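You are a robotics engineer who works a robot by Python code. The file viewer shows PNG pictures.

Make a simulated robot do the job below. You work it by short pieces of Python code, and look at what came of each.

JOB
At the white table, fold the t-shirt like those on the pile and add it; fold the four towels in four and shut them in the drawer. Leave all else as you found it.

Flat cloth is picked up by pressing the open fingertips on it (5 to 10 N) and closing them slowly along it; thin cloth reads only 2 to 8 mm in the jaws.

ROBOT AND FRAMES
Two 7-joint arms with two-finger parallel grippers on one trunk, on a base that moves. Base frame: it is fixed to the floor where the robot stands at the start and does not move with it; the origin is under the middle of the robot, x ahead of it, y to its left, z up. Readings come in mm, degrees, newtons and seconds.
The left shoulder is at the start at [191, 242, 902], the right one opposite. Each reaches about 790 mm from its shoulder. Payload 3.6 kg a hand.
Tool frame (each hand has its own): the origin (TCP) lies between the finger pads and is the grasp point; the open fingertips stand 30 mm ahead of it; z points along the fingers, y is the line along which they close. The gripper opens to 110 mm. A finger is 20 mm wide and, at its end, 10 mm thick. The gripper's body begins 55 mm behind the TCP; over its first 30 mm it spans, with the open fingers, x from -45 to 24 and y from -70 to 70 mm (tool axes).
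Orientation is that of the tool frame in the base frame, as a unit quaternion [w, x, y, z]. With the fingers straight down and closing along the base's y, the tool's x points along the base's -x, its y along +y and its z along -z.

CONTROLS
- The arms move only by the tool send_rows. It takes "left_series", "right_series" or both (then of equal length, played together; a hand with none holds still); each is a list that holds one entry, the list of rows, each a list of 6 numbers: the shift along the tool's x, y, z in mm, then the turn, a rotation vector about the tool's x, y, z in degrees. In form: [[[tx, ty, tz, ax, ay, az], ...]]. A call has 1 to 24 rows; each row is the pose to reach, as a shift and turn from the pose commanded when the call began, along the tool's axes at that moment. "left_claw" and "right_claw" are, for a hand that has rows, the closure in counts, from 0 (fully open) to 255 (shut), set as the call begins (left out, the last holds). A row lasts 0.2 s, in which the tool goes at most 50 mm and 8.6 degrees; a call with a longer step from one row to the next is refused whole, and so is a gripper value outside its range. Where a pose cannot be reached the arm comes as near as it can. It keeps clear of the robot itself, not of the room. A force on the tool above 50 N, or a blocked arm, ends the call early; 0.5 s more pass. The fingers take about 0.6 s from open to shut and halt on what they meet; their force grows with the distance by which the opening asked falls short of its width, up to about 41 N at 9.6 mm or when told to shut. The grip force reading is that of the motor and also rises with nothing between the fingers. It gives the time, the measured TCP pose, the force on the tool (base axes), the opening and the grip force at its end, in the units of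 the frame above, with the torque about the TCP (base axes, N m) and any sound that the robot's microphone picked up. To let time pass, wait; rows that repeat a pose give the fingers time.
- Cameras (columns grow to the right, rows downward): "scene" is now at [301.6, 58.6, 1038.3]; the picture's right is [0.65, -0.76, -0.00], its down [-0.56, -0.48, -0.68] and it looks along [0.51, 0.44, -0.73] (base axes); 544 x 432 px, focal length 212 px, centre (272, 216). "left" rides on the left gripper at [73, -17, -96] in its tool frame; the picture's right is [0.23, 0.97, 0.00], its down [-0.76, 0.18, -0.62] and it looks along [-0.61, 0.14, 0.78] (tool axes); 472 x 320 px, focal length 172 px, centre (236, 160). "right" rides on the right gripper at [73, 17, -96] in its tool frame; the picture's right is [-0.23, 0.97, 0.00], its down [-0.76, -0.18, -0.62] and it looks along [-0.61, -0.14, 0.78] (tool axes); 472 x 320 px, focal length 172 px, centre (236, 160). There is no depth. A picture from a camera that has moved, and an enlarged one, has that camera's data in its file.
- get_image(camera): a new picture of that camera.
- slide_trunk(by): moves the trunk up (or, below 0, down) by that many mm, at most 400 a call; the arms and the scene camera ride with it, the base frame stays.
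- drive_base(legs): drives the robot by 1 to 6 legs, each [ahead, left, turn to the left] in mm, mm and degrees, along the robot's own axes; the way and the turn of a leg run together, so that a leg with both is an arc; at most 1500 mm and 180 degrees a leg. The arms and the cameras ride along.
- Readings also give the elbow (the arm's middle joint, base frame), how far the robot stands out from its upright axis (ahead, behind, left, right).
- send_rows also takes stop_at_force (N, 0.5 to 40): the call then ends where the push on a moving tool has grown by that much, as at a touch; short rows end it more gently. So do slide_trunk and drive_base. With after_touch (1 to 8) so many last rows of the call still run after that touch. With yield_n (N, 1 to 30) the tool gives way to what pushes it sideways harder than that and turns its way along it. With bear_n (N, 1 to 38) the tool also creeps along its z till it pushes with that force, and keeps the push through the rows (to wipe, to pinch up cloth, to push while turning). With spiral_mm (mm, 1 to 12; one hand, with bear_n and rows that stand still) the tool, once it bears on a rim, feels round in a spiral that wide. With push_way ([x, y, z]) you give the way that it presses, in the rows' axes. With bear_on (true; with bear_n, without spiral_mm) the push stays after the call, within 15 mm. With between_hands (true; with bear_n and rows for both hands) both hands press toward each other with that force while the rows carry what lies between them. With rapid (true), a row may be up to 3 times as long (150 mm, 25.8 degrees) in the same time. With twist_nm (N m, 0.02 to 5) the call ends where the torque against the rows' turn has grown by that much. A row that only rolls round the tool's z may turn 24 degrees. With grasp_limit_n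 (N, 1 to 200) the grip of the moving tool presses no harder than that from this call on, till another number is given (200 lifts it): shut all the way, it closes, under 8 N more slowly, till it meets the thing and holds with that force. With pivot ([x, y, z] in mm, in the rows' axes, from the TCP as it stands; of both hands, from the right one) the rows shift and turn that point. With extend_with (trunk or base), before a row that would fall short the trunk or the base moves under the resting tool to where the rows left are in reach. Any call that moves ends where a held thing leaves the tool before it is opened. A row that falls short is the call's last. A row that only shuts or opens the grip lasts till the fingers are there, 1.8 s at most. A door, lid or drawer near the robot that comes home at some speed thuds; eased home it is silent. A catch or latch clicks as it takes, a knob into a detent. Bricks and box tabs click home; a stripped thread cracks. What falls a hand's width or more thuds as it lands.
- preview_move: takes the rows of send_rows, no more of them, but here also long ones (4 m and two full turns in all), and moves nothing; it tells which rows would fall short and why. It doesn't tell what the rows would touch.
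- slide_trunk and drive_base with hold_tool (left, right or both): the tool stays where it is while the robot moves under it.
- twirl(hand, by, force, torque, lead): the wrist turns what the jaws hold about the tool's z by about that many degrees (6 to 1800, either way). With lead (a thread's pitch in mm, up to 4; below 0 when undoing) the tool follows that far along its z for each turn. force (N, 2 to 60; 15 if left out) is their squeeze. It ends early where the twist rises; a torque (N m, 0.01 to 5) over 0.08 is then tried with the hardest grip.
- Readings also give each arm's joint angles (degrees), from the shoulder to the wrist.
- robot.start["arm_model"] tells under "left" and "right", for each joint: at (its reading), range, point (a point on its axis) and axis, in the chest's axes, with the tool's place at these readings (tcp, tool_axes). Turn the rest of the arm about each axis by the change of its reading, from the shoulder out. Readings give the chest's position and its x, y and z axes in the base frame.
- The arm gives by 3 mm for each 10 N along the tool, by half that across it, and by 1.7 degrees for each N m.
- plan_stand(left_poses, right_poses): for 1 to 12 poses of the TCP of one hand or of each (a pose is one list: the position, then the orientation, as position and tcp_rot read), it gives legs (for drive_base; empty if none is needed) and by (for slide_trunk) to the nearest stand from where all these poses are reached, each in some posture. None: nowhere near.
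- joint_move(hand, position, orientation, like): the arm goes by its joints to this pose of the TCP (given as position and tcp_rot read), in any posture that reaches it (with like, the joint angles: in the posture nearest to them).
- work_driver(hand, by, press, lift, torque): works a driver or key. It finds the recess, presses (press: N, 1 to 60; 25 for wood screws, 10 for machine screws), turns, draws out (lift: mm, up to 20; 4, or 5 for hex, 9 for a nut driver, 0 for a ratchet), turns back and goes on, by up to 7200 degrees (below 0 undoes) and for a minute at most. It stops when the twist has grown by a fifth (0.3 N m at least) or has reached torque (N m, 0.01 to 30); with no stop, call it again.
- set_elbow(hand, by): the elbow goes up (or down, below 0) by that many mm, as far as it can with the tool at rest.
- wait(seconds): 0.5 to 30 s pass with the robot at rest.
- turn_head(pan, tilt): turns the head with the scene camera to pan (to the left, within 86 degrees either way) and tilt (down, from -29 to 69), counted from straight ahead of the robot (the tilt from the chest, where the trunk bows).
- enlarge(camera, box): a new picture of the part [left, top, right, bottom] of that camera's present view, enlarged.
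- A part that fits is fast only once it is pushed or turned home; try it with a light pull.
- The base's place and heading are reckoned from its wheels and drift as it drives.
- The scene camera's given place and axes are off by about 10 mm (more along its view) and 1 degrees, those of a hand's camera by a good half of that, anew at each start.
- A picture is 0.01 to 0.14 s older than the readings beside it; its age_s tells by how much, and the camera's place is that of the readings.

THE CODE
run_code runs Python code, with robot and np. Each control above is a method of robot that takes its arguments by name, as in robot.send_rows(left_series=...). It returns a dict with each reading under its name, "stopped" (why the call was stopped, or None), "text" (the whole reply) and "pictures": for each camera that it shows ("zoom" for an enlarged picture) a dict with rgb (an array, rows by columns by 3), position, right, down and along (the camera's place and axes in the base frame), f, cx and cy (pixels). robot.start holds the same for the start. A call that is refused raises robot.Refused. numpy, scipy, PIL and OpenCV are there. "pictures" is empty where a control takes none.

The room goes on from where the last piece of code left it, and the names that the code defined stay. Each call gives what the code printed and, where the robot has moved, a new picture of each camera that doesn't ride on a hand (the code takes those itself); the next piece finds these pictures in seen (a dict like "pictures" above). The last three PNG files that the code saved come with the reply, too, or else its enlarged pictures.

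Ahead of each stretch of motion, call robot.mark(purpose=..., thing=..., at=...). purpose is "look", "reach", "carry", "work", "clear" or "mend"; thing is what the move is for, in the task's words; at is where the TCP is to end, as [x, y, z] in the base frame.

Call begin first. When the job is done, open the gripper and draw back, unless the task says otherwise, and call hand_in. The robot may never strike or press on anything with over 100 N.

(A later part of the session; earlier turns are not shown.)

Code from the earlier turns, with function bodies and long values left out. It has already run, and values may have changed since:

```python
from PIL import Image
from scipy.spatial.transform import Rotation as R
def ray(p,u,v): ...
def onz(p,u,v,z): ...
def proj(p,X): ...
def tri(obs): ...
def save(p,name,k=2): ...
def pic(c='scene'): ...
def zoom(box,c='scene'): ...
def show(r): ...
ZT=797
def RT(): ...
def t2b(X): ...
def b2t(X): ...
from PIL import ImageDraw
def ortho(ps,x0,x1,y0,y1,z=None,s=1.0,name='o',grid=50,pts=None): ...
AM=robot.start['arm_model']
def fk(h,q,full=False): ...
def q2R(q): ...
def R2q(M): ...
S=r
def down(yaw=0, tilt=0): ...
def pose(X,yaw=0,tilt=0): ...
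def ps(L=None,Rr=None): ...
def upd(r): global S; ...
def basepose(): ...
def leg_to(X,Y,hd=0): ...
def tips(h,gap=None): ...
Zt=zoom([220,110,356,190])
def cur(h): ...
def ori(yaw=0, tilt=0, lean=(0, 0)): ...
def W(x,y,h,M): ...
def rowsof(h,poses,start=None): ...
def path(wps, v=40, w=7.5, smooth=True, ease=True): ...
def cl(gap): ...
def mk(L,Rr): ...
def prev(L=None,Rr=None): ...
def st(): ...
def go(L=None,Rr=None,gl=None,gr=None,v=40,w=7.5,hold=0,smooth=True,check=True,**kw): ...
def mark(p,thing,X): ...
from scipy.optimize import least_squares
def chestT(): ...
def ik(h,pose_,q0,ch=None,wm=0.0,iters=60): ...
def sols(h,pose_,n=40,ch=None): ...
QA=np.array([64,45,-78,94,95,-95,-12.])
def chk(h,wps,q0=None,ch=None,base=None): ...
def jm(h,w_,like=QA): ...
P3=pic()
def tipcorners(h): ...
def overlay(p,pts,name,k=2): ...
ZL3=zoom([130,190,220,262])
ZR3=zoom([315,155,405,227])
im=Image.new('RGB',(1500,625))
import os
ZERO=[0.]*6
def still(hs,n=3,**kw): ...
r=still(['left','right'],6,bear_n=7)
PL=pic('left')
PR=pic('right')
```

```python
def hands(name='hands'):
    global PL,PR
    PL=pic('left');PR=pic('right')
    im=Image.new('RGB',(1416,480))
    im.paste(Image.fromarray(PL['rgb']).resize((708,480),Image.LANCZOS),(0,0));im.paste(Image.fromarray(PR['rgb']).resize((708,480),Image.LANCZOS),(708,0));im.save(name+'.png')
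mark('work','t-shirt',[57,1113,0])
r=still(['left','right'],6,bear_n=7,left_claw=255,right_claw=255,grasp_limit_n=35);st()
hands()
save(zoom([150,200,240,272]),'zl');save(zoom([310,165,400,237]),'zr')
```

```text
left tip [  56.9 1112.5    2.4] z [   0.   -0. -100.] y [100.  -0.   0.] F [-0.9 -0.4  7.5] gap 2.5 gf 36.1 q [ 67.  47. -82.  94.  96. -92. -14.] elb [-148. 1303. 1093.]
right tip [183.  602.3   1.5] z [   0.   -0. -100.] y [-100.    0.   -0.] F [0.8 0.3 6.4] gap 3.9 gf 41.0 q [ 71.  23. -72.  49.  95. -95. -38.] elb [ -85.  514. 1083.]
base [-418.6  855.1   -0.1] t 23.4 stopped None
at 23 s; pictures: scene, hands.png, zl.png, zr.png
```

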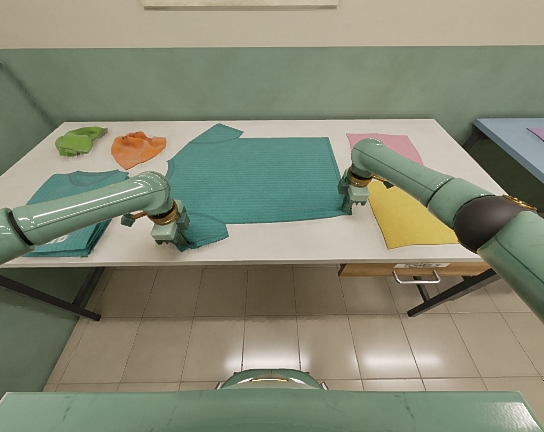

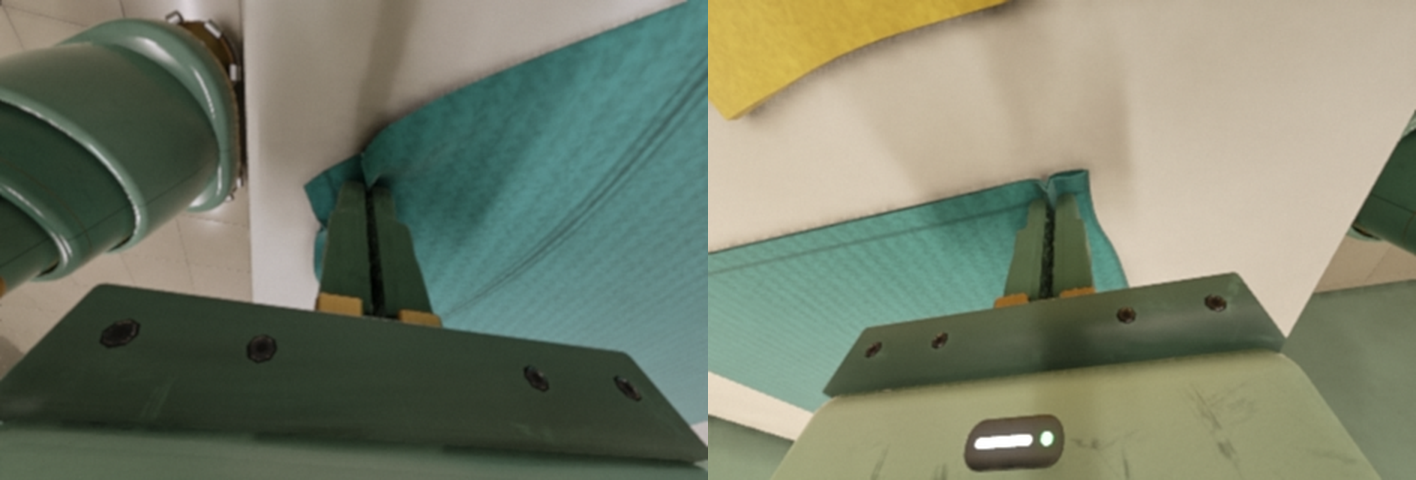

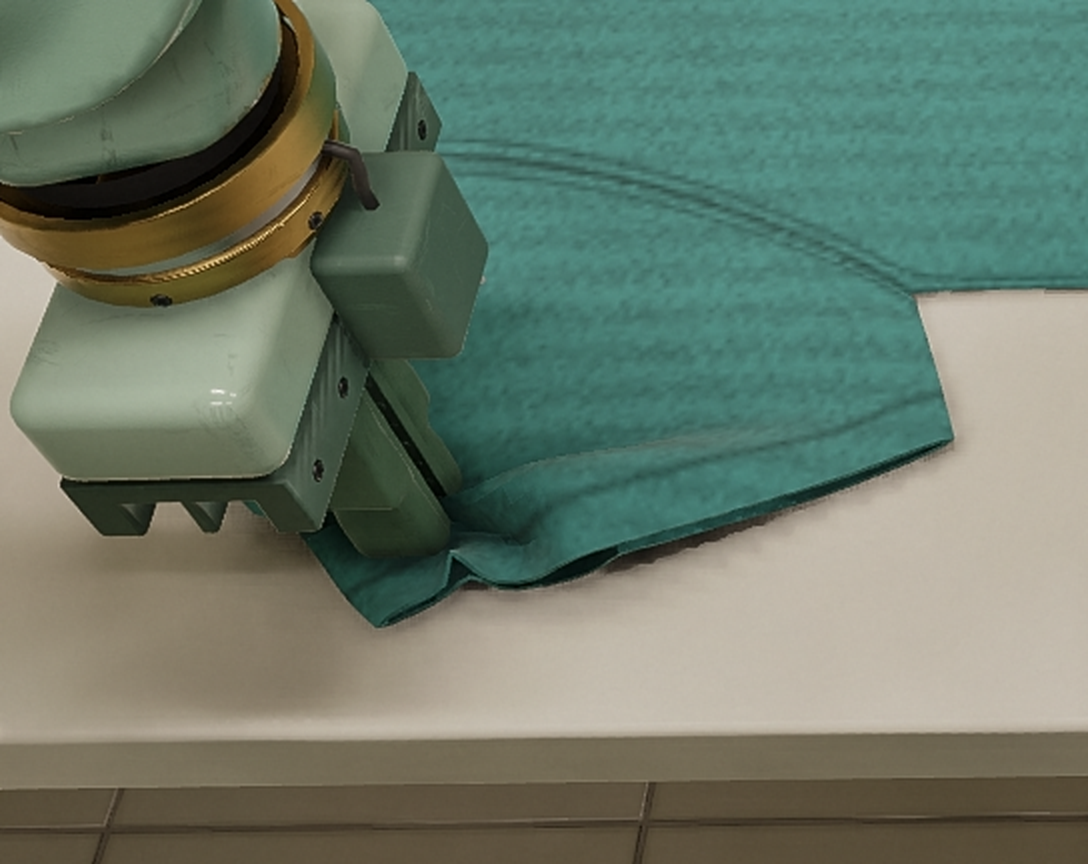

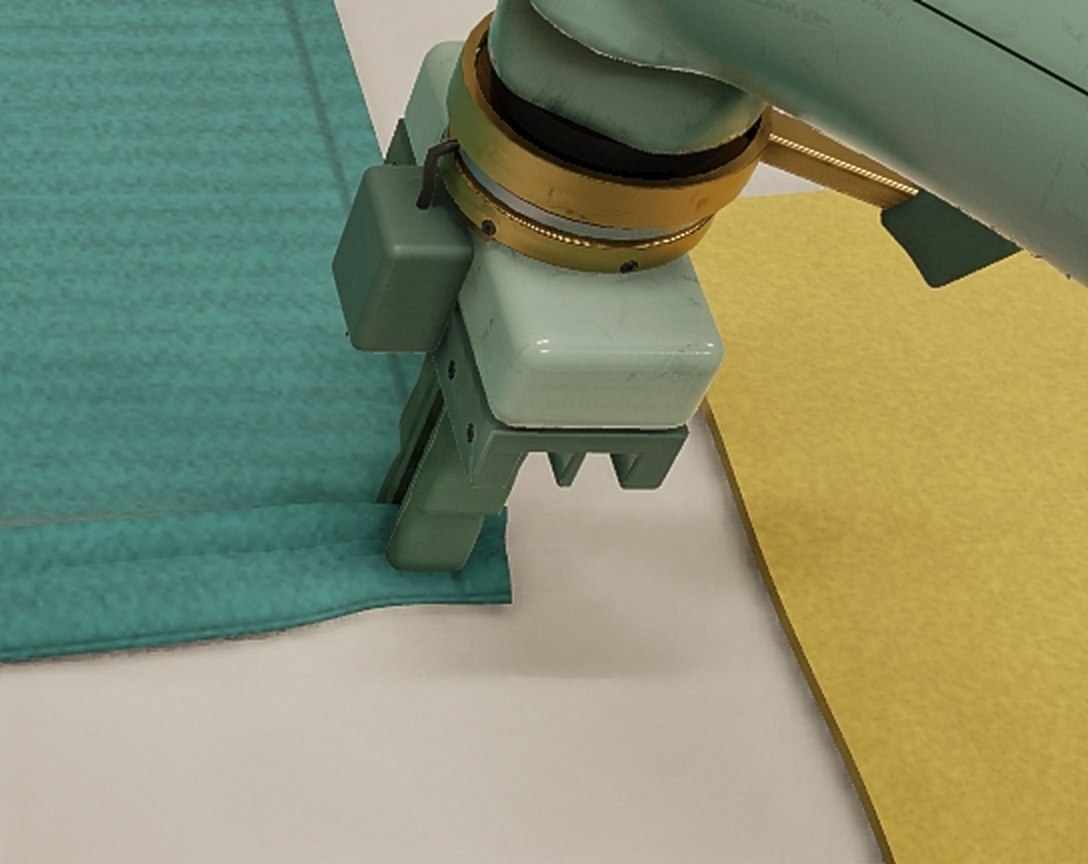

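```python
OBS=[]
def addobs(p,pred,real,z,k=2): OBS.append((p,onz(p,pred[0]/k,pred[1]/k,z),np.array(real)/k))
for a,b in[((270,475),(239,477)),((275,407),(247,410)),((896,472),(872,477)),((877,404),(855,412))]: addobs(Zt,a,b,1163.8)
for a,b in[((544,227),(537,217)),((631,227),(621,217)),((480,686),(470,676)),((380,686),(372,676))]: addobs(ZL3,a,b,896.9)
for a,b in[((402,273),(372,263)),((479,273),(446,263)),((516,625),(485,614)),((603,625),(570,614))]: addobs(ZR3,a,b,896.9)
CAL=np.zeros(6)
def fix(p,c=None):
    c=CAL if c is None else c
    A=np.stack([p['right'],p['down'],p['along']],1);B=A@R.from_rotvec(np.radians(c[:3])).as_matrix()
    return {**p,'right':B[:,0],'down':B[:,1],'along':B[:,2],'position':p['position']+A@c[3:]}
tabpx=[(129/2,243/2),(868/2,238/2)]
def res(c):
    o=[]
    for p,X,uv in OBS:
        q=fix(p,c);d=np.linalg.norm(X-q['position']);o+=list((proj(q,X)-uv)/p['f']*d/5.)
    return np.array(o+list(c[:3]/0.6)+list(c[3:]/np.array([5,5,8])))
f_=least_squares(res,np.zeros(6));CAL=f_.x;print(np.round(CAL*100)/100*10,res(CAL)*5)
_pic=pic;_zoom=zoom
def pic(c='scene'):
    p=_pic(c);return fix(p) if c=='scene' else p
def zoom(box,c='scene'):
    p=_zoom(box,c);return fix(p) if c=='scene' else p
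def look(x0,x1,y0,y1,z=None,s=None,name='o',pts=None,raw=None,grid=50):
    z=ZT+3 if z is None else z
    p=pic();c=proj(p,t2b([[x,y,z] for x in(x0,x1) for y in(y0,y1)]))
    b=[max(0,c[:,0].min()-3),max(0,c[:,1].min()-3),min(544,c[:,0].max()+3),min(432,c[:,1].max()+3)]
    Z=zoom([int(v) for v in b]);ps_=[p,Z]
    if b[2]-b[0]>200:
        m=(b[0]+b[2])/2;ps_+=[zoom([int(b[0]),int(b[1]),int(m+3),int(b[3])]),zoom([int(m-3),int(b[1]),int(b[2]),int(b[3])])]
    s=min(1300/(y1-y0),900/(x1-x0)) if s is None else s
    ortho(ps_,x0,x1,y0,y1,z=z,s=s,name=name,pts=pts,grid=grid)
    if raw: save(Z,raw)
    return Z
prev([W(-133,1113,20,ori(-90))],[W(-7,602,20,ori(90))])
mark('work','t-shirt',[-133,1113,20])
go([W(40,1113,16,ori(-90)),W(-133,1113,22,ori(-90))],[W(166,602,16,ori(90)),W(-7,602,22,ori(90))],v=22);st()
Z=look(-200,700,450,1400,raw='raw')
```

```text
[ -2.2   2.2   1.   23.6   0.2 -50.5] [ 2.3 -0.2  1.9 -0.3 -0.9 -0.8 -1.1 -1.3 -1.4  0.7 -0.7  0.7 -0.1 -0.2
 -0.4 -0.1  0.8  0.7  1.4  0.7  0.2  0.1  0.4  0.1 -1.8  1.9  0.9  2.4
  0.  -3.2]
every row is in reach
left tip [-132.7 1113.2   19.3] z [  -0.    0. -100.] y [100.   0.  -0.] F [ 0.5 -0.4 -0.3] gap 2.5 gf 35.7 q [ 58.  67. -88. 136.  82. -93.  11.] elb [-237. 1372. 1114.]
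right tip [ -7.5 600.4  19.3] z [  -1.    0. -100.] y [-100.   -0.    1.] F [0.  1.  0.5] gap 3.9 gf 41.2 q [ 60.  54. -76. 111.  95. -99.  -4.] elb [-185.  378. 1089.]
base [-418.6  855.1   -0.1] t 25.9 stopped None
at 26 s; pictures: scene, o.png, raw.png
```

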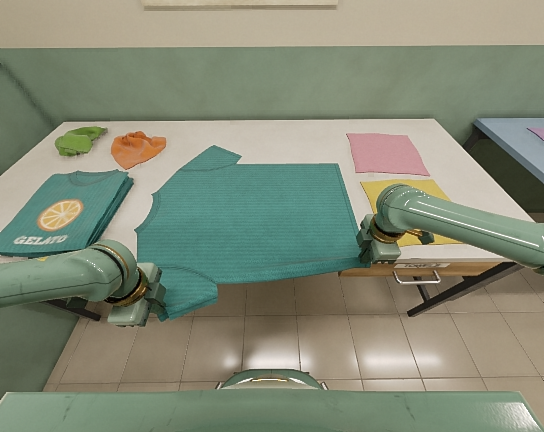

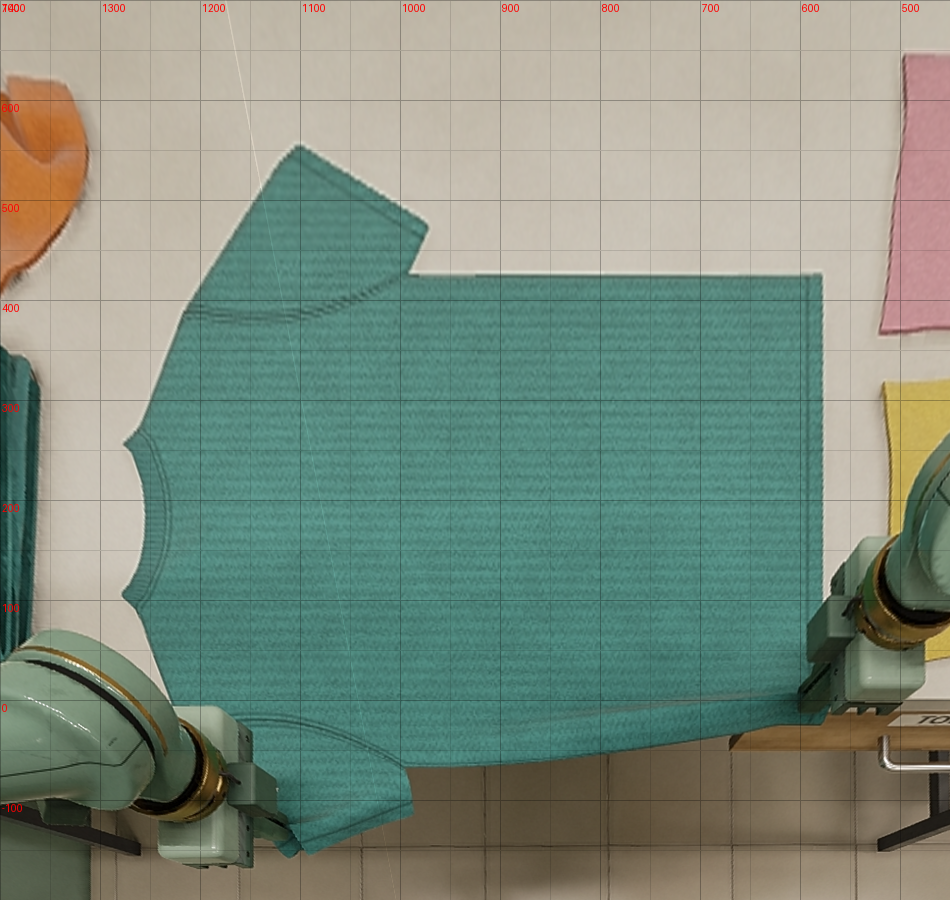

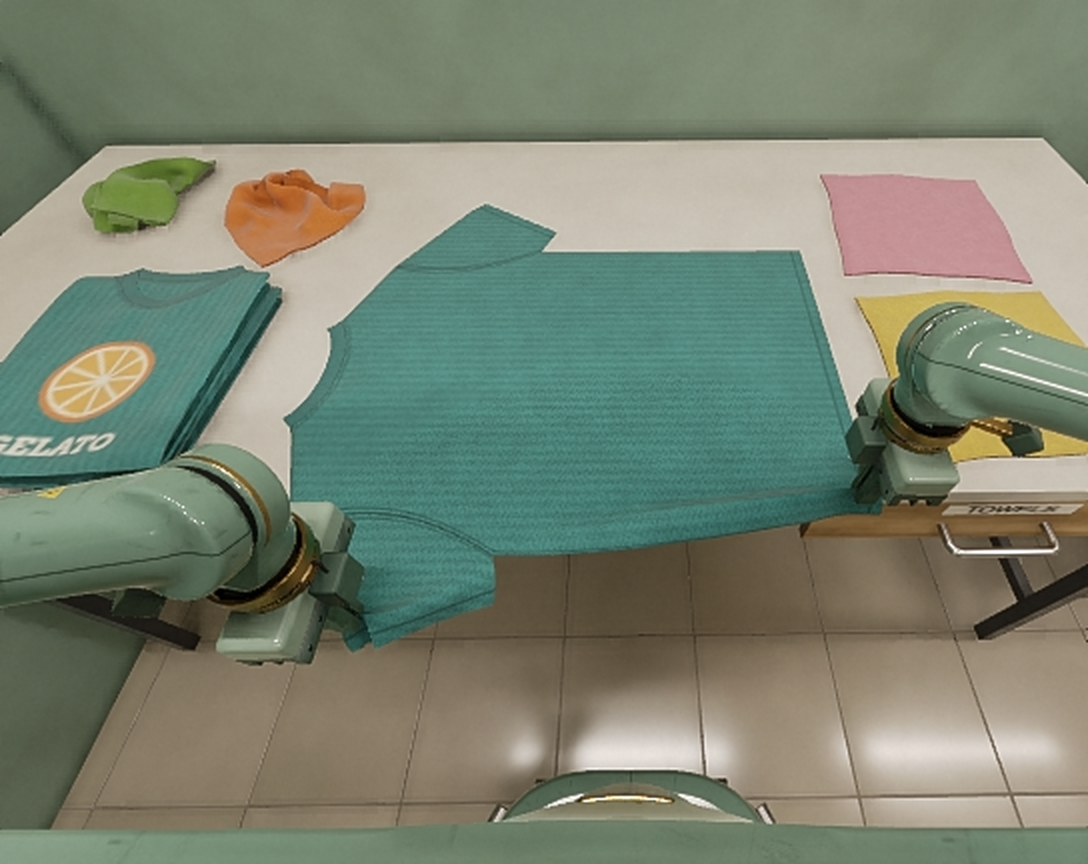

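```python
def arc(xf,y,r,a,yaw,lean,h0=8): return W(xf-r*np.cos(np.radians(a)),y,h0+r*np.sin(np.radians(a)),ori(yaw,0,(lean,0)))
Lw=[arc(47,1113,170,a,-90,l) for a,l in[(30,0),(60,-8),(100,-20)]]
Rw=[W(2,602,34,ori(90)),W(22,602,48,ori(90,0,(-8,0))),W(56,602,54,ori(90,0,(-20,0)))]
prev(Lw,Rw)
chk('left',Lw[-1:],base=(-225,855));chk('right',Rw[-1:],base=(-225,855))
mark('work','t-shirt',[77,1113,175])
go(Lw,Rw,v=30);st()
Z=look(-200,700,450,1400,raw='raw');hands()
```

```text
every row is in reach
left [  77. 1113.  175.] e 0 m 15 [ 100.   63.  -99.  129.  142. -113.   12.] elb [   7. 1362. 1211.]
right [ 56. 602.  54.] e 0 m 19 [  69.   61.  -89.  125.  117. -106.    8.] elb [  -5.  355. 1123.]
left tip [  76.7 1112.9  175.5] z [-34.  -0. -94.] y [ 94.  -0. -34.] F [-0.2 -0.5 -0.4] gap 2.5 gf 35.4 q [  92.   39.  -86.   77.  147. -132.   -2.] elb [ -92. 1270. 1185.]
right tip [ 56.5 602.5  54.2] z [-34.  -0. -94.] y [-94.  -0.  34.] F [-0.2  1.  -0.1] gap 3.9 gf 41.0 q [  74.   37.  -80.   76.  127. -120.  -10.] elb [-108.  448. 1109.]
base [-418.6  855.1   -0.1] t 29.1 stopped None
at 30 s; pictures: scene, o.png, raw.png, hands.png
```

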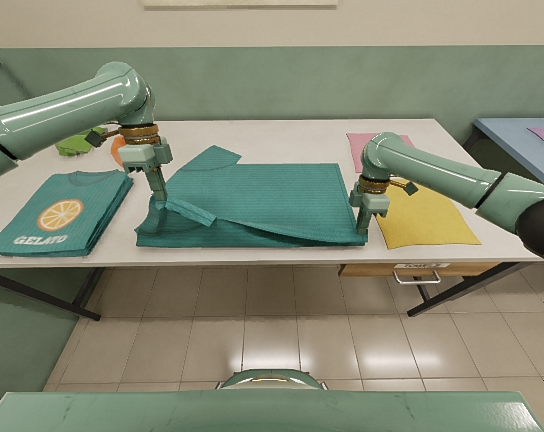

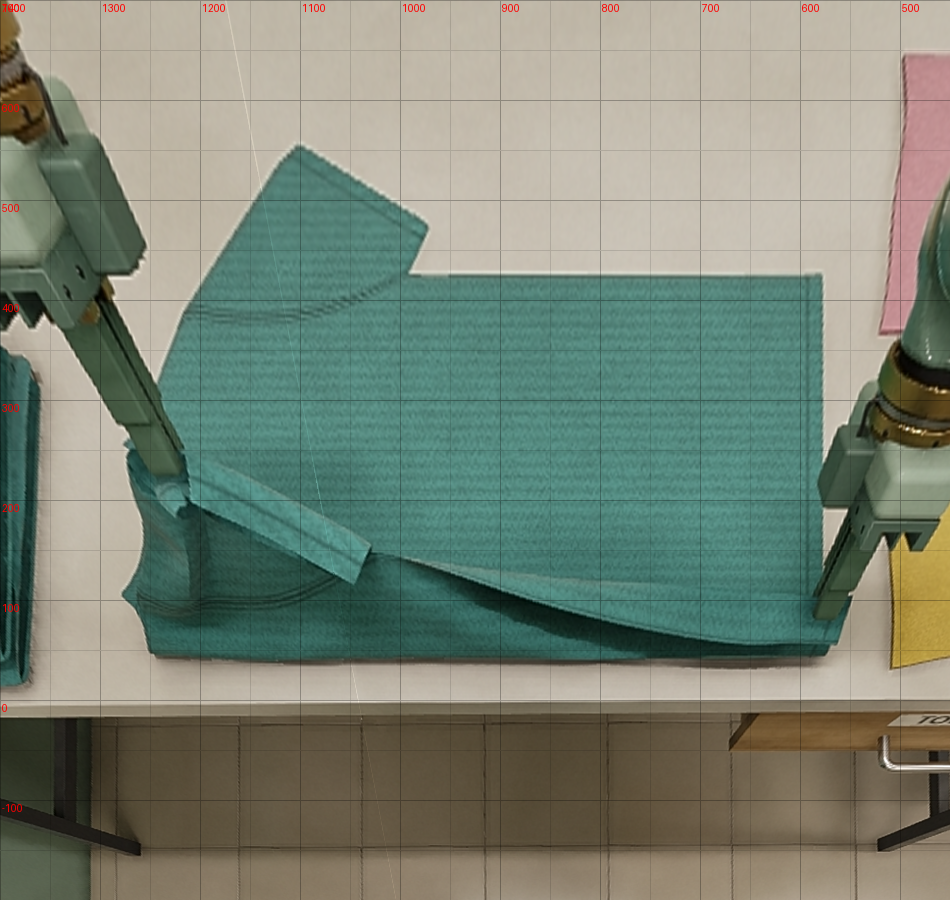

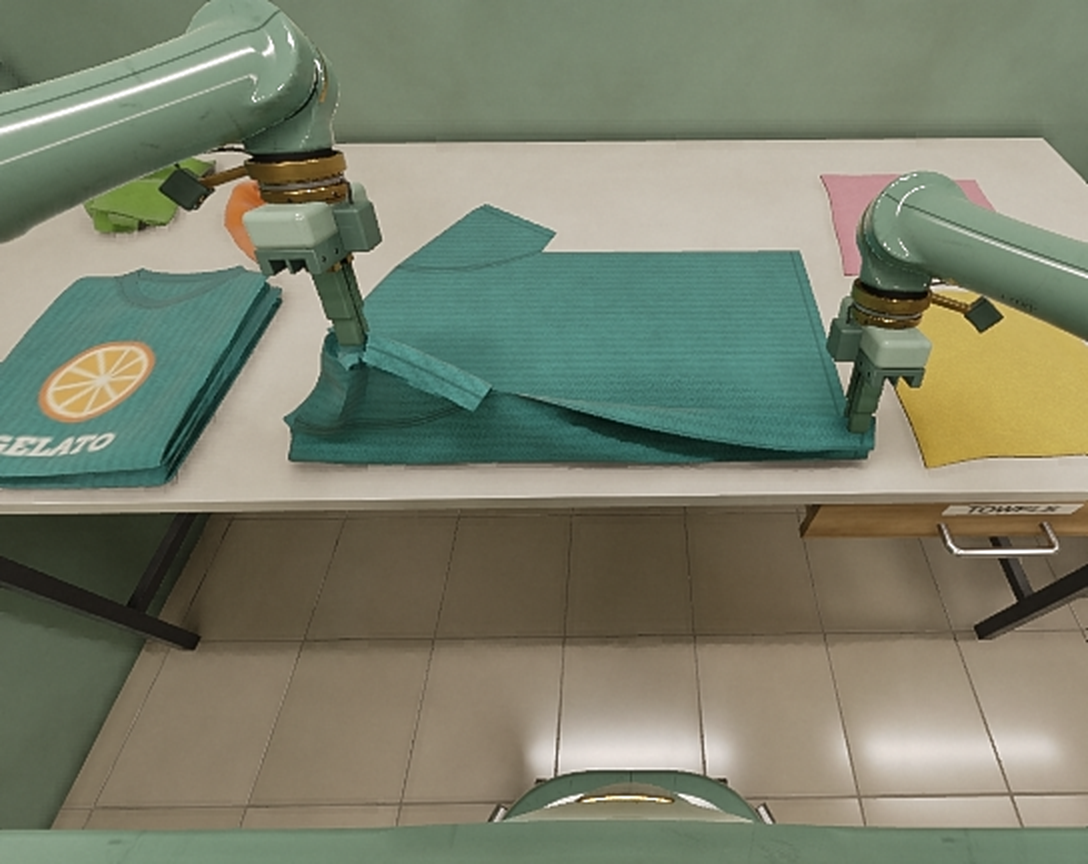

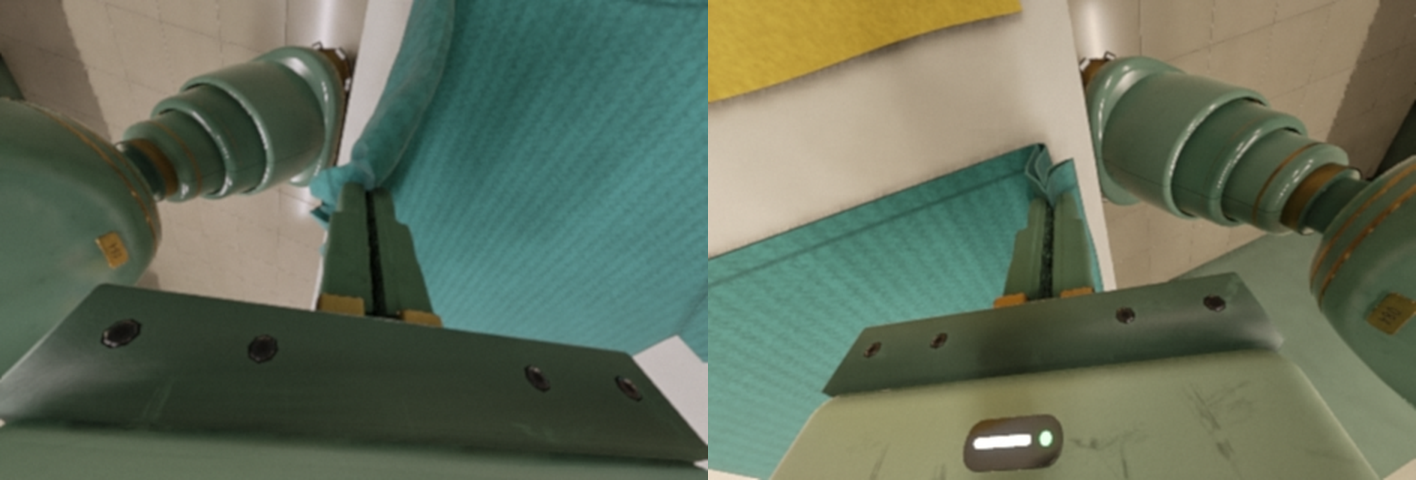

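```python
mark('work','t-shirt',[77,1113,175])
r=upd(robot.drive_base(legs=[leg_to(-232,855)],hold_tool='both'));st()
Lw=[W(150,1113,140,ori(-90,0,(-35,0))),W(200,1113,75,ori(-90,0,(-48,0))),W(222,1113,24,ori(-90,0,(-55,0)))]
Rw=[W(75,602,48,ori(90,0,(-35,0))),W(88,602,36,ori(90,0,(-48,0))),W(96,602,22,ori(90,0,(-55,0)))]
prev(Lw,Rw)
chk('left',Lw);chk('right',Rw)
Z=look(-100,700,450,1400,raw='raw');hands()
```

```text
left tip [  73.4 1114.7  175.4] z [-34.  -0. -94.] y [ 94.   0. -34.] F [-0.1 -0.5 -0.5] gap 2.5 gf 35.4 q [  91.   63.  -88.  127.  144. -120.   16.] elb [  -3. 1361. 1190.]
right tip [ 55.4 604.4  54.7] z [-34.  -0. -94.] y [-94.  -0.  34.] F [-0.   0.3 -0.1] gap 3.9 gf 41.0 q [  66.   60.  -84.  124.  118. -109.    9.] elb [ -12.  359. 1116.]
base [-233.8  853.3    0. ] t 34.4 stopped None
left hand would fall short: row 2, 3 (row 2: joint 5 at its end (1 is at the shoulder); short by 21.0 mm and 4.0 degrees; the last pose is in reach with the trunk moved by -100.0 mm; with extend_with the robot looks for a place from which the rows are in reach)
left [ 150. 1113.  140.] e 0 m 8 [  96.   45. -105.   93.  156. -122.   -1.] elb [  69. 1299. 1195.]
left [ 200. 1113.   75.] e 39 m 3 [  82.   26. -100.   51.  161. -146.   -5.] elb [ 112. 1207. 1127.]
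left [ 222. 1113.   24.] e 203 m 3 [  68.   11.  -53.   21.  161. -161.   52.] elb [ 109. 1135. 1070.]
right [ 75. 602.  48.] e 0 m 28 [  75.   51.  -96.  105.  136. -113.    0.] elb [  32.  388. 1124.]
right [ 88. 602.  36.] e 0 m 13 [  76.   42. -101.   86.  151. -122.   -4.] elb [  63.  426. 1111.]
right [ 96. 602.  22.] e 0 m 4 [  74.   36. -103.   73.  160. -130.   -6.] elb [  77.  455. 1095.]
at 35 s; pictures: scene, o.png, raw.png, hands.png
```

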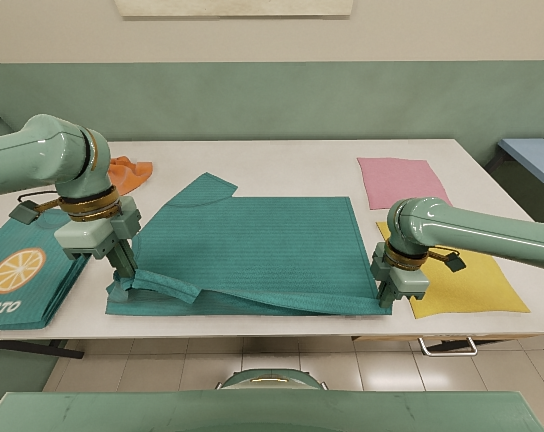

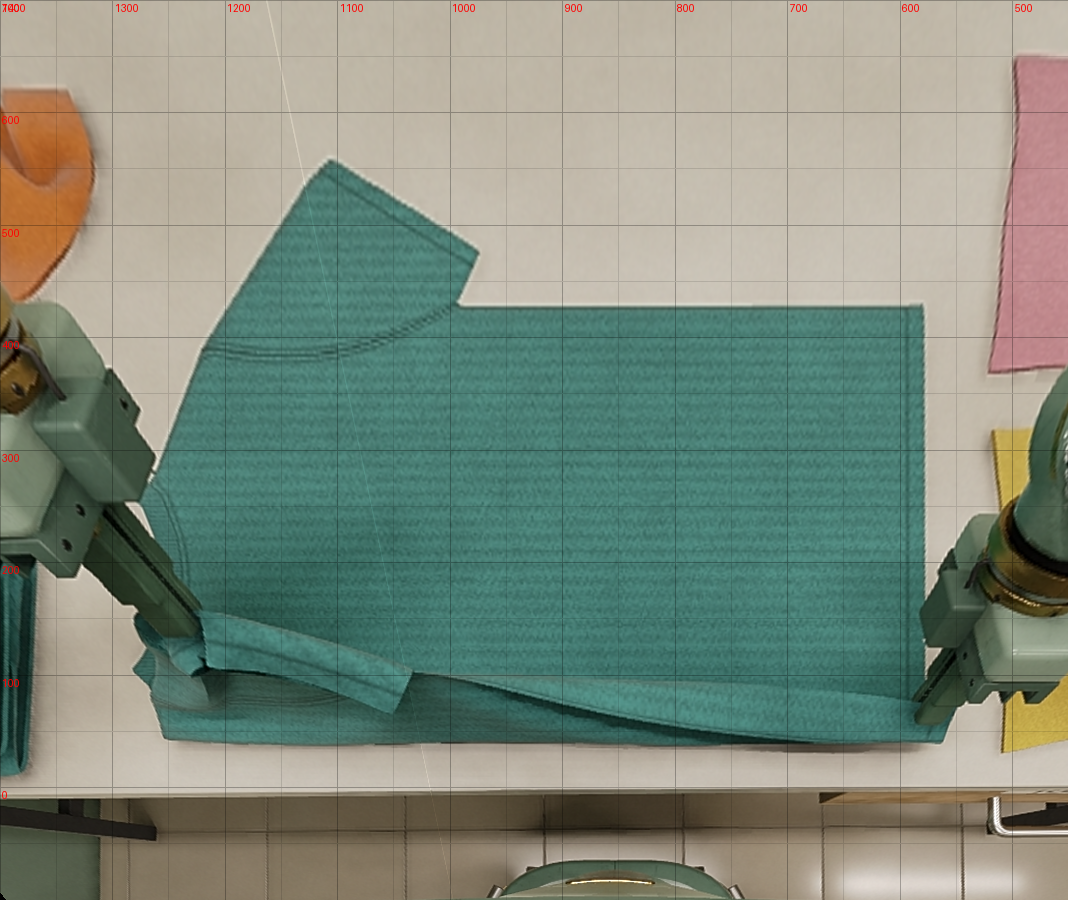

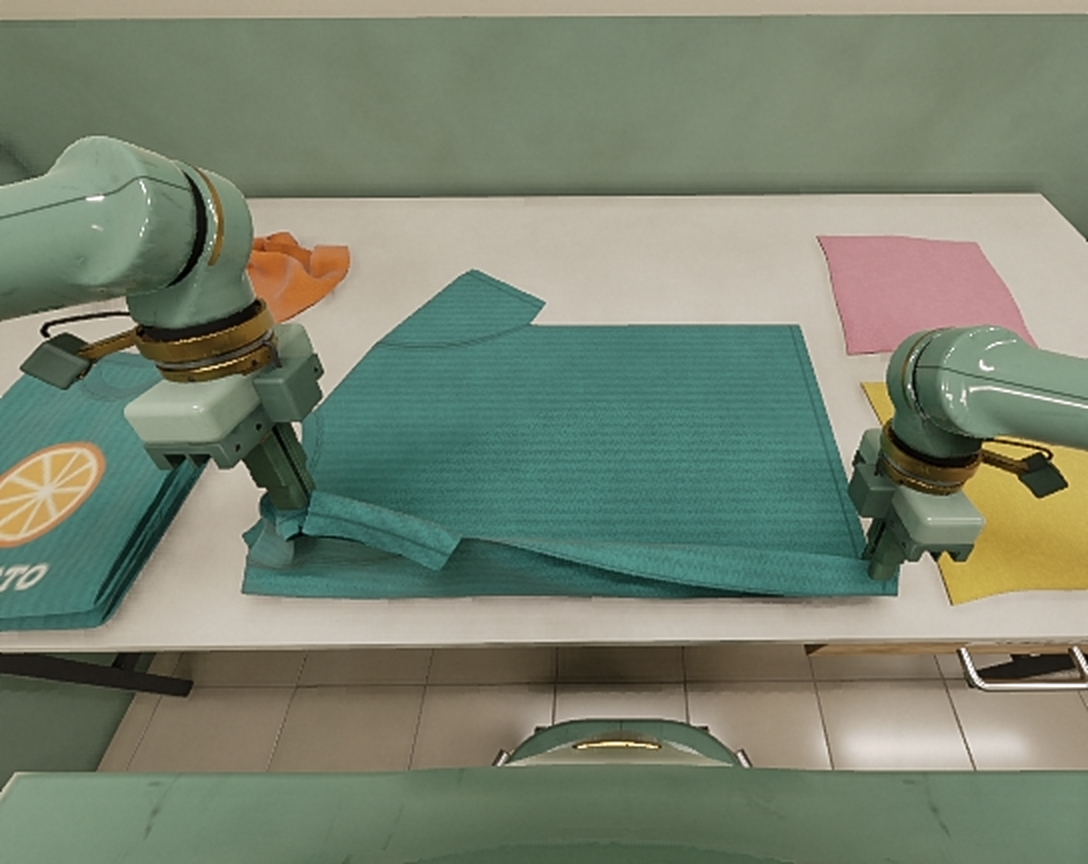

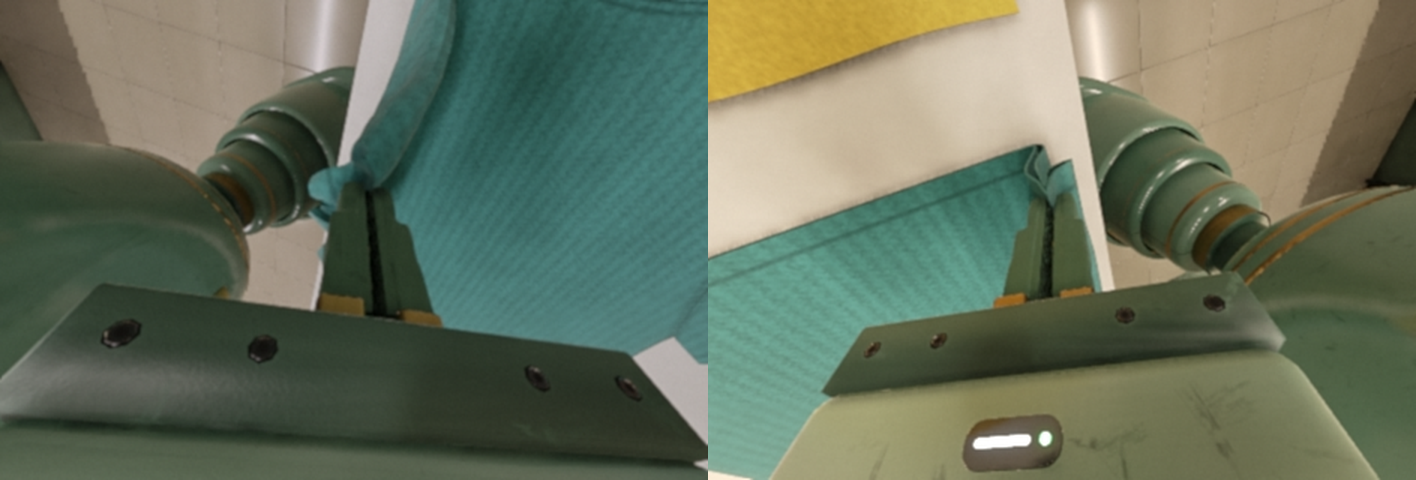

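```python
def chm(travel,bx,by,hd=0):
    pt=np.radians(30.6-0.0717*travel);Rz=R.from_euler('z',hd,degrees=True).as_matrix()
    return np.array([bx,by,0])+Rz@np.array([361*np.sin(pt),0,886+travel]),Rz@R.from_euler('y',pt).as_matrix()
for tv in [230,180,130]:
    print('travel',tv)
    ch=chm(tv,-234,853)
    chk('left',[cur('left')]+Lw,ch=ch);chk('right',[cur('right')]+Rw,ch=ch)
    chk('left',[W(512,1100,0,ori(-90)),W(522,1100,0,ori(0,20))],QA,ch=ch)
```

```text
travel 230
left [  73. 1115.  175.] e 12 m 3 [ 134.   66. -108.  135.  161. -118.   18.] elb [   8. 1369. 1180.]
left [ 150. 1113.  140.] e 43 m 3 [ 128.   49. -121.  107.  161. -120.    1.] elb [  82. 1314. 1190.]
left [ 200. 1113.   75.] e 98 m 3 [ 114.   35. -123.   78.  161. -133.   -6.] elb [ 142. 1252. 1143.]
left [ 222. 1113.   24.] e 168 m 3 [ 106.   22. -129.   54.  161. -147.   -7.] elb [ 171. 1190. 1104.]
right [ 55. 604.  55.] e 0 m 4 [  97.   66.  -95.  140.  134. -110.   19.] elb [  24.  337. 1090.]
right [ 75. 602.  48.] e 0 m 15 [ 101.   59. -103.  123.  149. -114.   10.] elb [  59.  360. 1093.]
right [ 88. 602.  36.] e 0 m 3 [ 100.   51. -109.  108.  161. -120.    5.] elb [  89.  386. 1085.]
right [ 96. 602.  22.] e 31 m 3 [ 100.   45. -115.   98.  161. -122.    0.] elb [ 110.  408. 1081.]
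left [ 512. 1100.    0.] e 43 m 3 [ 95.   3. -54.   5.  79. -97. -59.] elb [ 184. 1085. 1078.]
left [ 522. 1100.    0.] e 1267 m 3 [ 140.  144.   95.    5.  161. -161. -169.] elb [-343. 1254.  950.]
travel 180
left [  73. 1115.  175.] e 71 m 3 [ 167.   62. -128.  135.  161. -116.   12.] elb [  -6. 1360. 1194.]
left [ 150. 1113.  140.] e 92 m 3 [ 150.   46. -133.  110.  161. -119.   -3.] elb [  77. 1305. 1202.]
left [ 200. 1113.   75.] e 140 m 3 [ 133.   33. -136.   85.  161. -129.  -10.] elb [ 149. 1248. 1159.]
left [ 222. 1113.   24.] e 203 m 3 [ 125.   21. -141.   67.  161. -140.  -12.] elb [ 185. 1192. 1124.]
right [ 55. 604.  55.] e 26 m 3 [ 113.   69.  -96.  141.  146. -113.   23.] elb [  34.  331. 1070.]
right [ 75. 602.  48.] e 0 m 7 [ 115.   62. -106.  130.  157. -116.   15.] elb [  67.  350. 1075.]
right [ 88. 602.  36.] e 30 m 3 [ 118.   53. -118.  116.  161. -117.    5.] elb [ 101.  378. 1084.]
right [ 96. 602.  22.] e 58 m 3 [ 118.   47. -124.  108.  161. -118.   -0.] elb [ 123.  399. 1083.]
left [ 512. 1100.    0.] e 15 m 8 [ 101.    4.  -46.   10.   79. -107.  -53.] elb [ 207. 1096. 1042.]
left [ 522. 1100.    0.] e 1327 m 3 [  46.  144.   93.    5.   47.  -43. -166.] elb [-236. 1254. 1296.]
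travel 130
left [  73. 1115.  175.] e 131 m 3 [ 167.   62. -123.  133.  161. -128.   20.] elb [  21. 1360. 1137.]
left [ 150. 1113.  140.] e 146 m 3 [ 167.   39. -144.  110.  161. -121.   -9.] elb [  77. 1278. 1205.]
left [ 200. 1113.   75.] e 201 m 3 [ 153.   26. -144.   89.  161. -130.  -13.] elb [ 145. 1218. 1182.]
left [ 222. 1113.   24.] e 234 m 3 [ 141.   19. -144.   75.  161. -138.  -12.] elb [ 187. 1182. 1138.]
right [ 55. 604.  55.] e 46 m 3 [ 130.   70.  -96.  141.  161. -117.   28.] elb [  41.  327. 1048.]
right [ 75. 602.  48.] e 30 m 3 [ 138.   62. -117.  134.  161. -114.   14.] elb [  72.  348. 1074.]
right [ 88. 602.  36.] e 69 m 3 [ 141.   52. -131.  122.  161. -113.    2.] elb [ 107.  380. 1096.]
right [ 96. 602.  22.] e 95 m 3 [ 138.   46. -135.  115.  161. -115.   -3.] elb [ 131.  401. 1094.]
left [ 512. 1100.    0.] e 0 m 25 [ 106.   12.  -60.   27.  103. -121.  -37.] elb [ 225. 1133.  993.]
left [ 522. 1100.    0.] e 0 m 54 [  98.   31.  -67.   67.   94. -101.   64.] elb [ 193. 1230.  958.]
at 35 s; pictures: none, as the robot has not moved
```

```python
def ik(h,pose_,q0,ch=None,wm=1.0,iters=60):
    cp,cM=chestT() if ch is None else ch
    p,M=pose_;T=cM.T@(p-M[:,2]*30-cp);Mo=cM.T@M
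    rg=np.array(AM[h]['range']);lo=rg[:,0]+2;hi=rg[:,1]-2;mid=rg.mean(1);half=(rg[:,1]-rg[:,0])/2
    q0=np.clip(np.array(q0,float),lo+.1,hi-.1);k=1.5
    def f(q):
        t,Ro=fk(h,q);x=(q-mid)/half
        return np.concatenate([t-T,200*R.from_matrix(Ro@Mo.T).as_rotvec(),k*x**3,0.004*(q-q0)])
    def J(q):
        t,Ro,pts,axs=fk(h,q,True);x=(q-mid)/half
        return np.concatenate([np.cross(axs,t-pts).T*np.pi/180,200*axs.T*np.pi/180,np.diag(k*3*x**2/half),0.004*np.eye(7)])
    o=least_squares(f,q0,J,bounds=(lo,hi),max_nfev=60);q=o.x
    t,Ro,pts,axs=fk(h,q,True)
    return q,np.linalg.norm(o.fun[:6]),cM@pts[3]+cp,np.minimum(q-rg[:,0],rg[:,1]-q).min()
for tv in [324,230,150]:
    print('travel',tv)
    ch=chm(tv,-234,853)
    chk('left',[cur('left')]+Lw,ch=ch);chk('right',[cur('right')]+Rw,ch=ch)
    chk('left',[W(512,1100,0,ori(-90)),W(522,1100,0,ori(0,20))],QA,ch=ch)
```

```text
travel 324
left [  73. 1115.  175.] e 0 m 17 [  99.   63.  -98.  127.  142. -114.   12.] elb [  -3. 1361. 1209.]
left [ 150. 1113.  140.] e 0 m 8 [  95.   46. -104.   93.  156. -123.   -1.] elb [  68. 1299. 1193.]
left [ 200. 1113.   75.] e 12 m 2 [  79.   29.  -92.   57.  162. -145.   -2.] elb [ 103. 1221. 1116.]
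left [ 222. 1113.   24.] e 19 m 2 [  73.    7.  -88.   11.  162. -162.  -13.] elb [ 117. 1104. 1080.]
right [ 55. 604.  55.] e 0 m 20 [  70.   59.  -89.  124.  117. -106.    8.] elb [  -6.  357. 1123.]
right [ 75. 602.  48.] e 0 m 28 [  75.   51.  -95.  105.  136. -113.    1.] elb [  33.  387. 1121.]
right [ 88. 602.  36.] e 0 m 13 [  75.   42. -100.   86.  151. -123.   -3.] elb [  63.  424. 1109.]
right [ 96. 602.  22.] e 0 m 4 [  74.   35. -102.   73.  160. -130.   -5.] elb [  77.  453. 1094.]
left [ 512. 1100.    0.] e 79 m 9 [ 77.   5. -54.  11.  72. -73. -65.] elb [ 131. 1097. 1115.]
left [ 522. 1100.    0.] e 37 m 9 [ 75.   5. -61.  11.  71. -56.  21.] elb [ 127. 1097. 1103.]
travel 230
left [  73. 1115.  175.] e 0 m 2 [ 142.   65. -117.  135.  162. -114.   13.] elb [   4. 1366. 1197.]
left [ 150. 1113.  140.] e 20 m 2 [ 131.   50. -124.  111.  162. -112.   -3.] elb [  74. 1319. 1196.]
left [ 200. 1113.   75.] e 39 m 2 [ 107.   43. -109.   90.  162. -125.   -3.] elb [ 119. 1288. 1113.]
left [ 222. 1113.   24.] e 46 m 2 [  93.   36. -100.   73.  162. -135.   -2.] elb [ 135. 1257. 1055.]
right [ 55. 604.  55.] e 0 m 4 [  96.   66.  -94.  140.  134. -111.   19.] elb [  23.  337. 1088.]
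right [ 75. 602.  48.] e 0 m 15 [  99.   59. -102.  123.  149. -115.   11.] elb [  58.  359. 1090.]
right [ 88. 602.  36.] e 0 m 3 [  99.   51. -108.  108.  161. -121.    6.] elb [  88.  386. 1082.]
right [ 96. 602.  22.] e 14 m 2 [ 100.   47. -115.  102.  162. -117.   -1.] elb [ 105.  402. 1083.]
left [ 512. 1100.    0.] e 32 m 9 [ 91.   4. -35.  11.  63. -96. -58.] elb [ 182. 1097. 1064.]
left [ 522. 1100.    0.] e 13 m 2 [ 93.   2. -46.   4.  67. -75.  22.] elb [ 183. 1084. 1069.]
travel 150
left [  73. 1115.  175.] e 61 m 2 [ 168.   64. -126.  142.  162. -106.   12.] elb [   5. 1363. 1156.]
left [ 150. 1113.  140.] e 62 m 2 [ 160.   52. -135.  124.  162. -104.   -4.] elb [  56. 1329. 1174.]
left [ 200. 1113.   75.] e 68 m 2 [ 133.   49. -122.  107.  162. -114.   -3.] elb [ 119. 1313. 1104.]
left [ 222. 1113.   24.] e 70 m 2 [ 118.   45. -114.   96.  162. -121.   -3.] elb [ 145. 1297. 1051.]
right [ 55. 604.  55.] e 20 m 2 [ 108.   67.  -81.  142.  162. -125.   32.] elb [  54.  335. 1028.]
right [ 75. 602.  48.] e 0 m 2 [ 135.   61. -119.  133.  162. -111.   11.] elb [  71.  351. 1090.]
right [ 88. 602.  36.] e 25 m 2 [ 136.   53. -133.  125.  162. -103.   -2.] elb [ 100.  377. 1104.]
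right [ 96. 602.  22.] e 39 m 2 [ 128.   52. -129.  121.  162. -106.   -2.] elb [ 113.  381. 1079.]
left [ 512. 1100.    0.] e 2 m 10 [ 106.    5.  -61.   12.   98. -111.  -49.] elb [ 220. 1099. 1022.]
left [ 522. 1100.    0.] e 45 m 2 [107.   2. -57.   4.  85. -93.  29.] elb [ 220. 1082. 1030.]
at 35 s; pictures: none, as the robot has not moved
```

```python
Lw=[W(150,1113,140,ori(-90,0,(-30,0))),W(200,1113,75,ori(-90,0,(-38,0))),W(220,1113,22,ori(-90,0,(-43,0)))]
Rw=[W(75,602,48,ori(90,0,(-35,0))),W(88,602,36,ori(90,0,(-46,0))),W(95,602,22,ori(90,0,(-54,0)))]
a=prev(Lw,Rw)
chk('left',Lw)
if 'every row' in a['text']:
    mark('work','t-shirt',[220,1113,22]);go(Lw,Rw,v=30);st()
    Z=look(-50,600,500,1350,raw='raw');hands()
```

```text
every row is in reach
left [ 150. 1113.  140.] e 0 m 14 [  94.   48. -101.   98.  150. -120.    0.] elb [  59. 1311. 1191.]
left [ 200. 1113.   75.] e 0 m 11 [  83.   34.  -97.   68.  153. -130.   -9.] elb [  96. 1247. 1138.]
left [ 220. 1113.   22.] e 0 m 14 [  73.   20.  -87.   38.  150. -142.  -15.] elb [ 108. 1175. 1087.]
left tip [ 220.1 1113.1   22.1] z [-68.   0. -73.] y [ 73.   0. -68.] F [-0.1 -0.4 -0.6] gap 2.5 gf 35.6 q [  75.   20.  -93.   39.  152. -138.  -18.] elb [ 111. 1177. 1094.]
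right tip [ 95.2 601.8  21.5] z [-81.  -0. -59.] y [-59.   0.  81.] F [-0.1  0.7 -0.1] gap 3.7 gf 41.3 q [  71.   37.  -97.   75.  157. -132.   -2.] elb [  69.  449. 1087.]
base [-233.9  853.3    0. ] t 37.0 stopped None
at 37 s; pictures: scene, o.png, raw.png, hands.png
```

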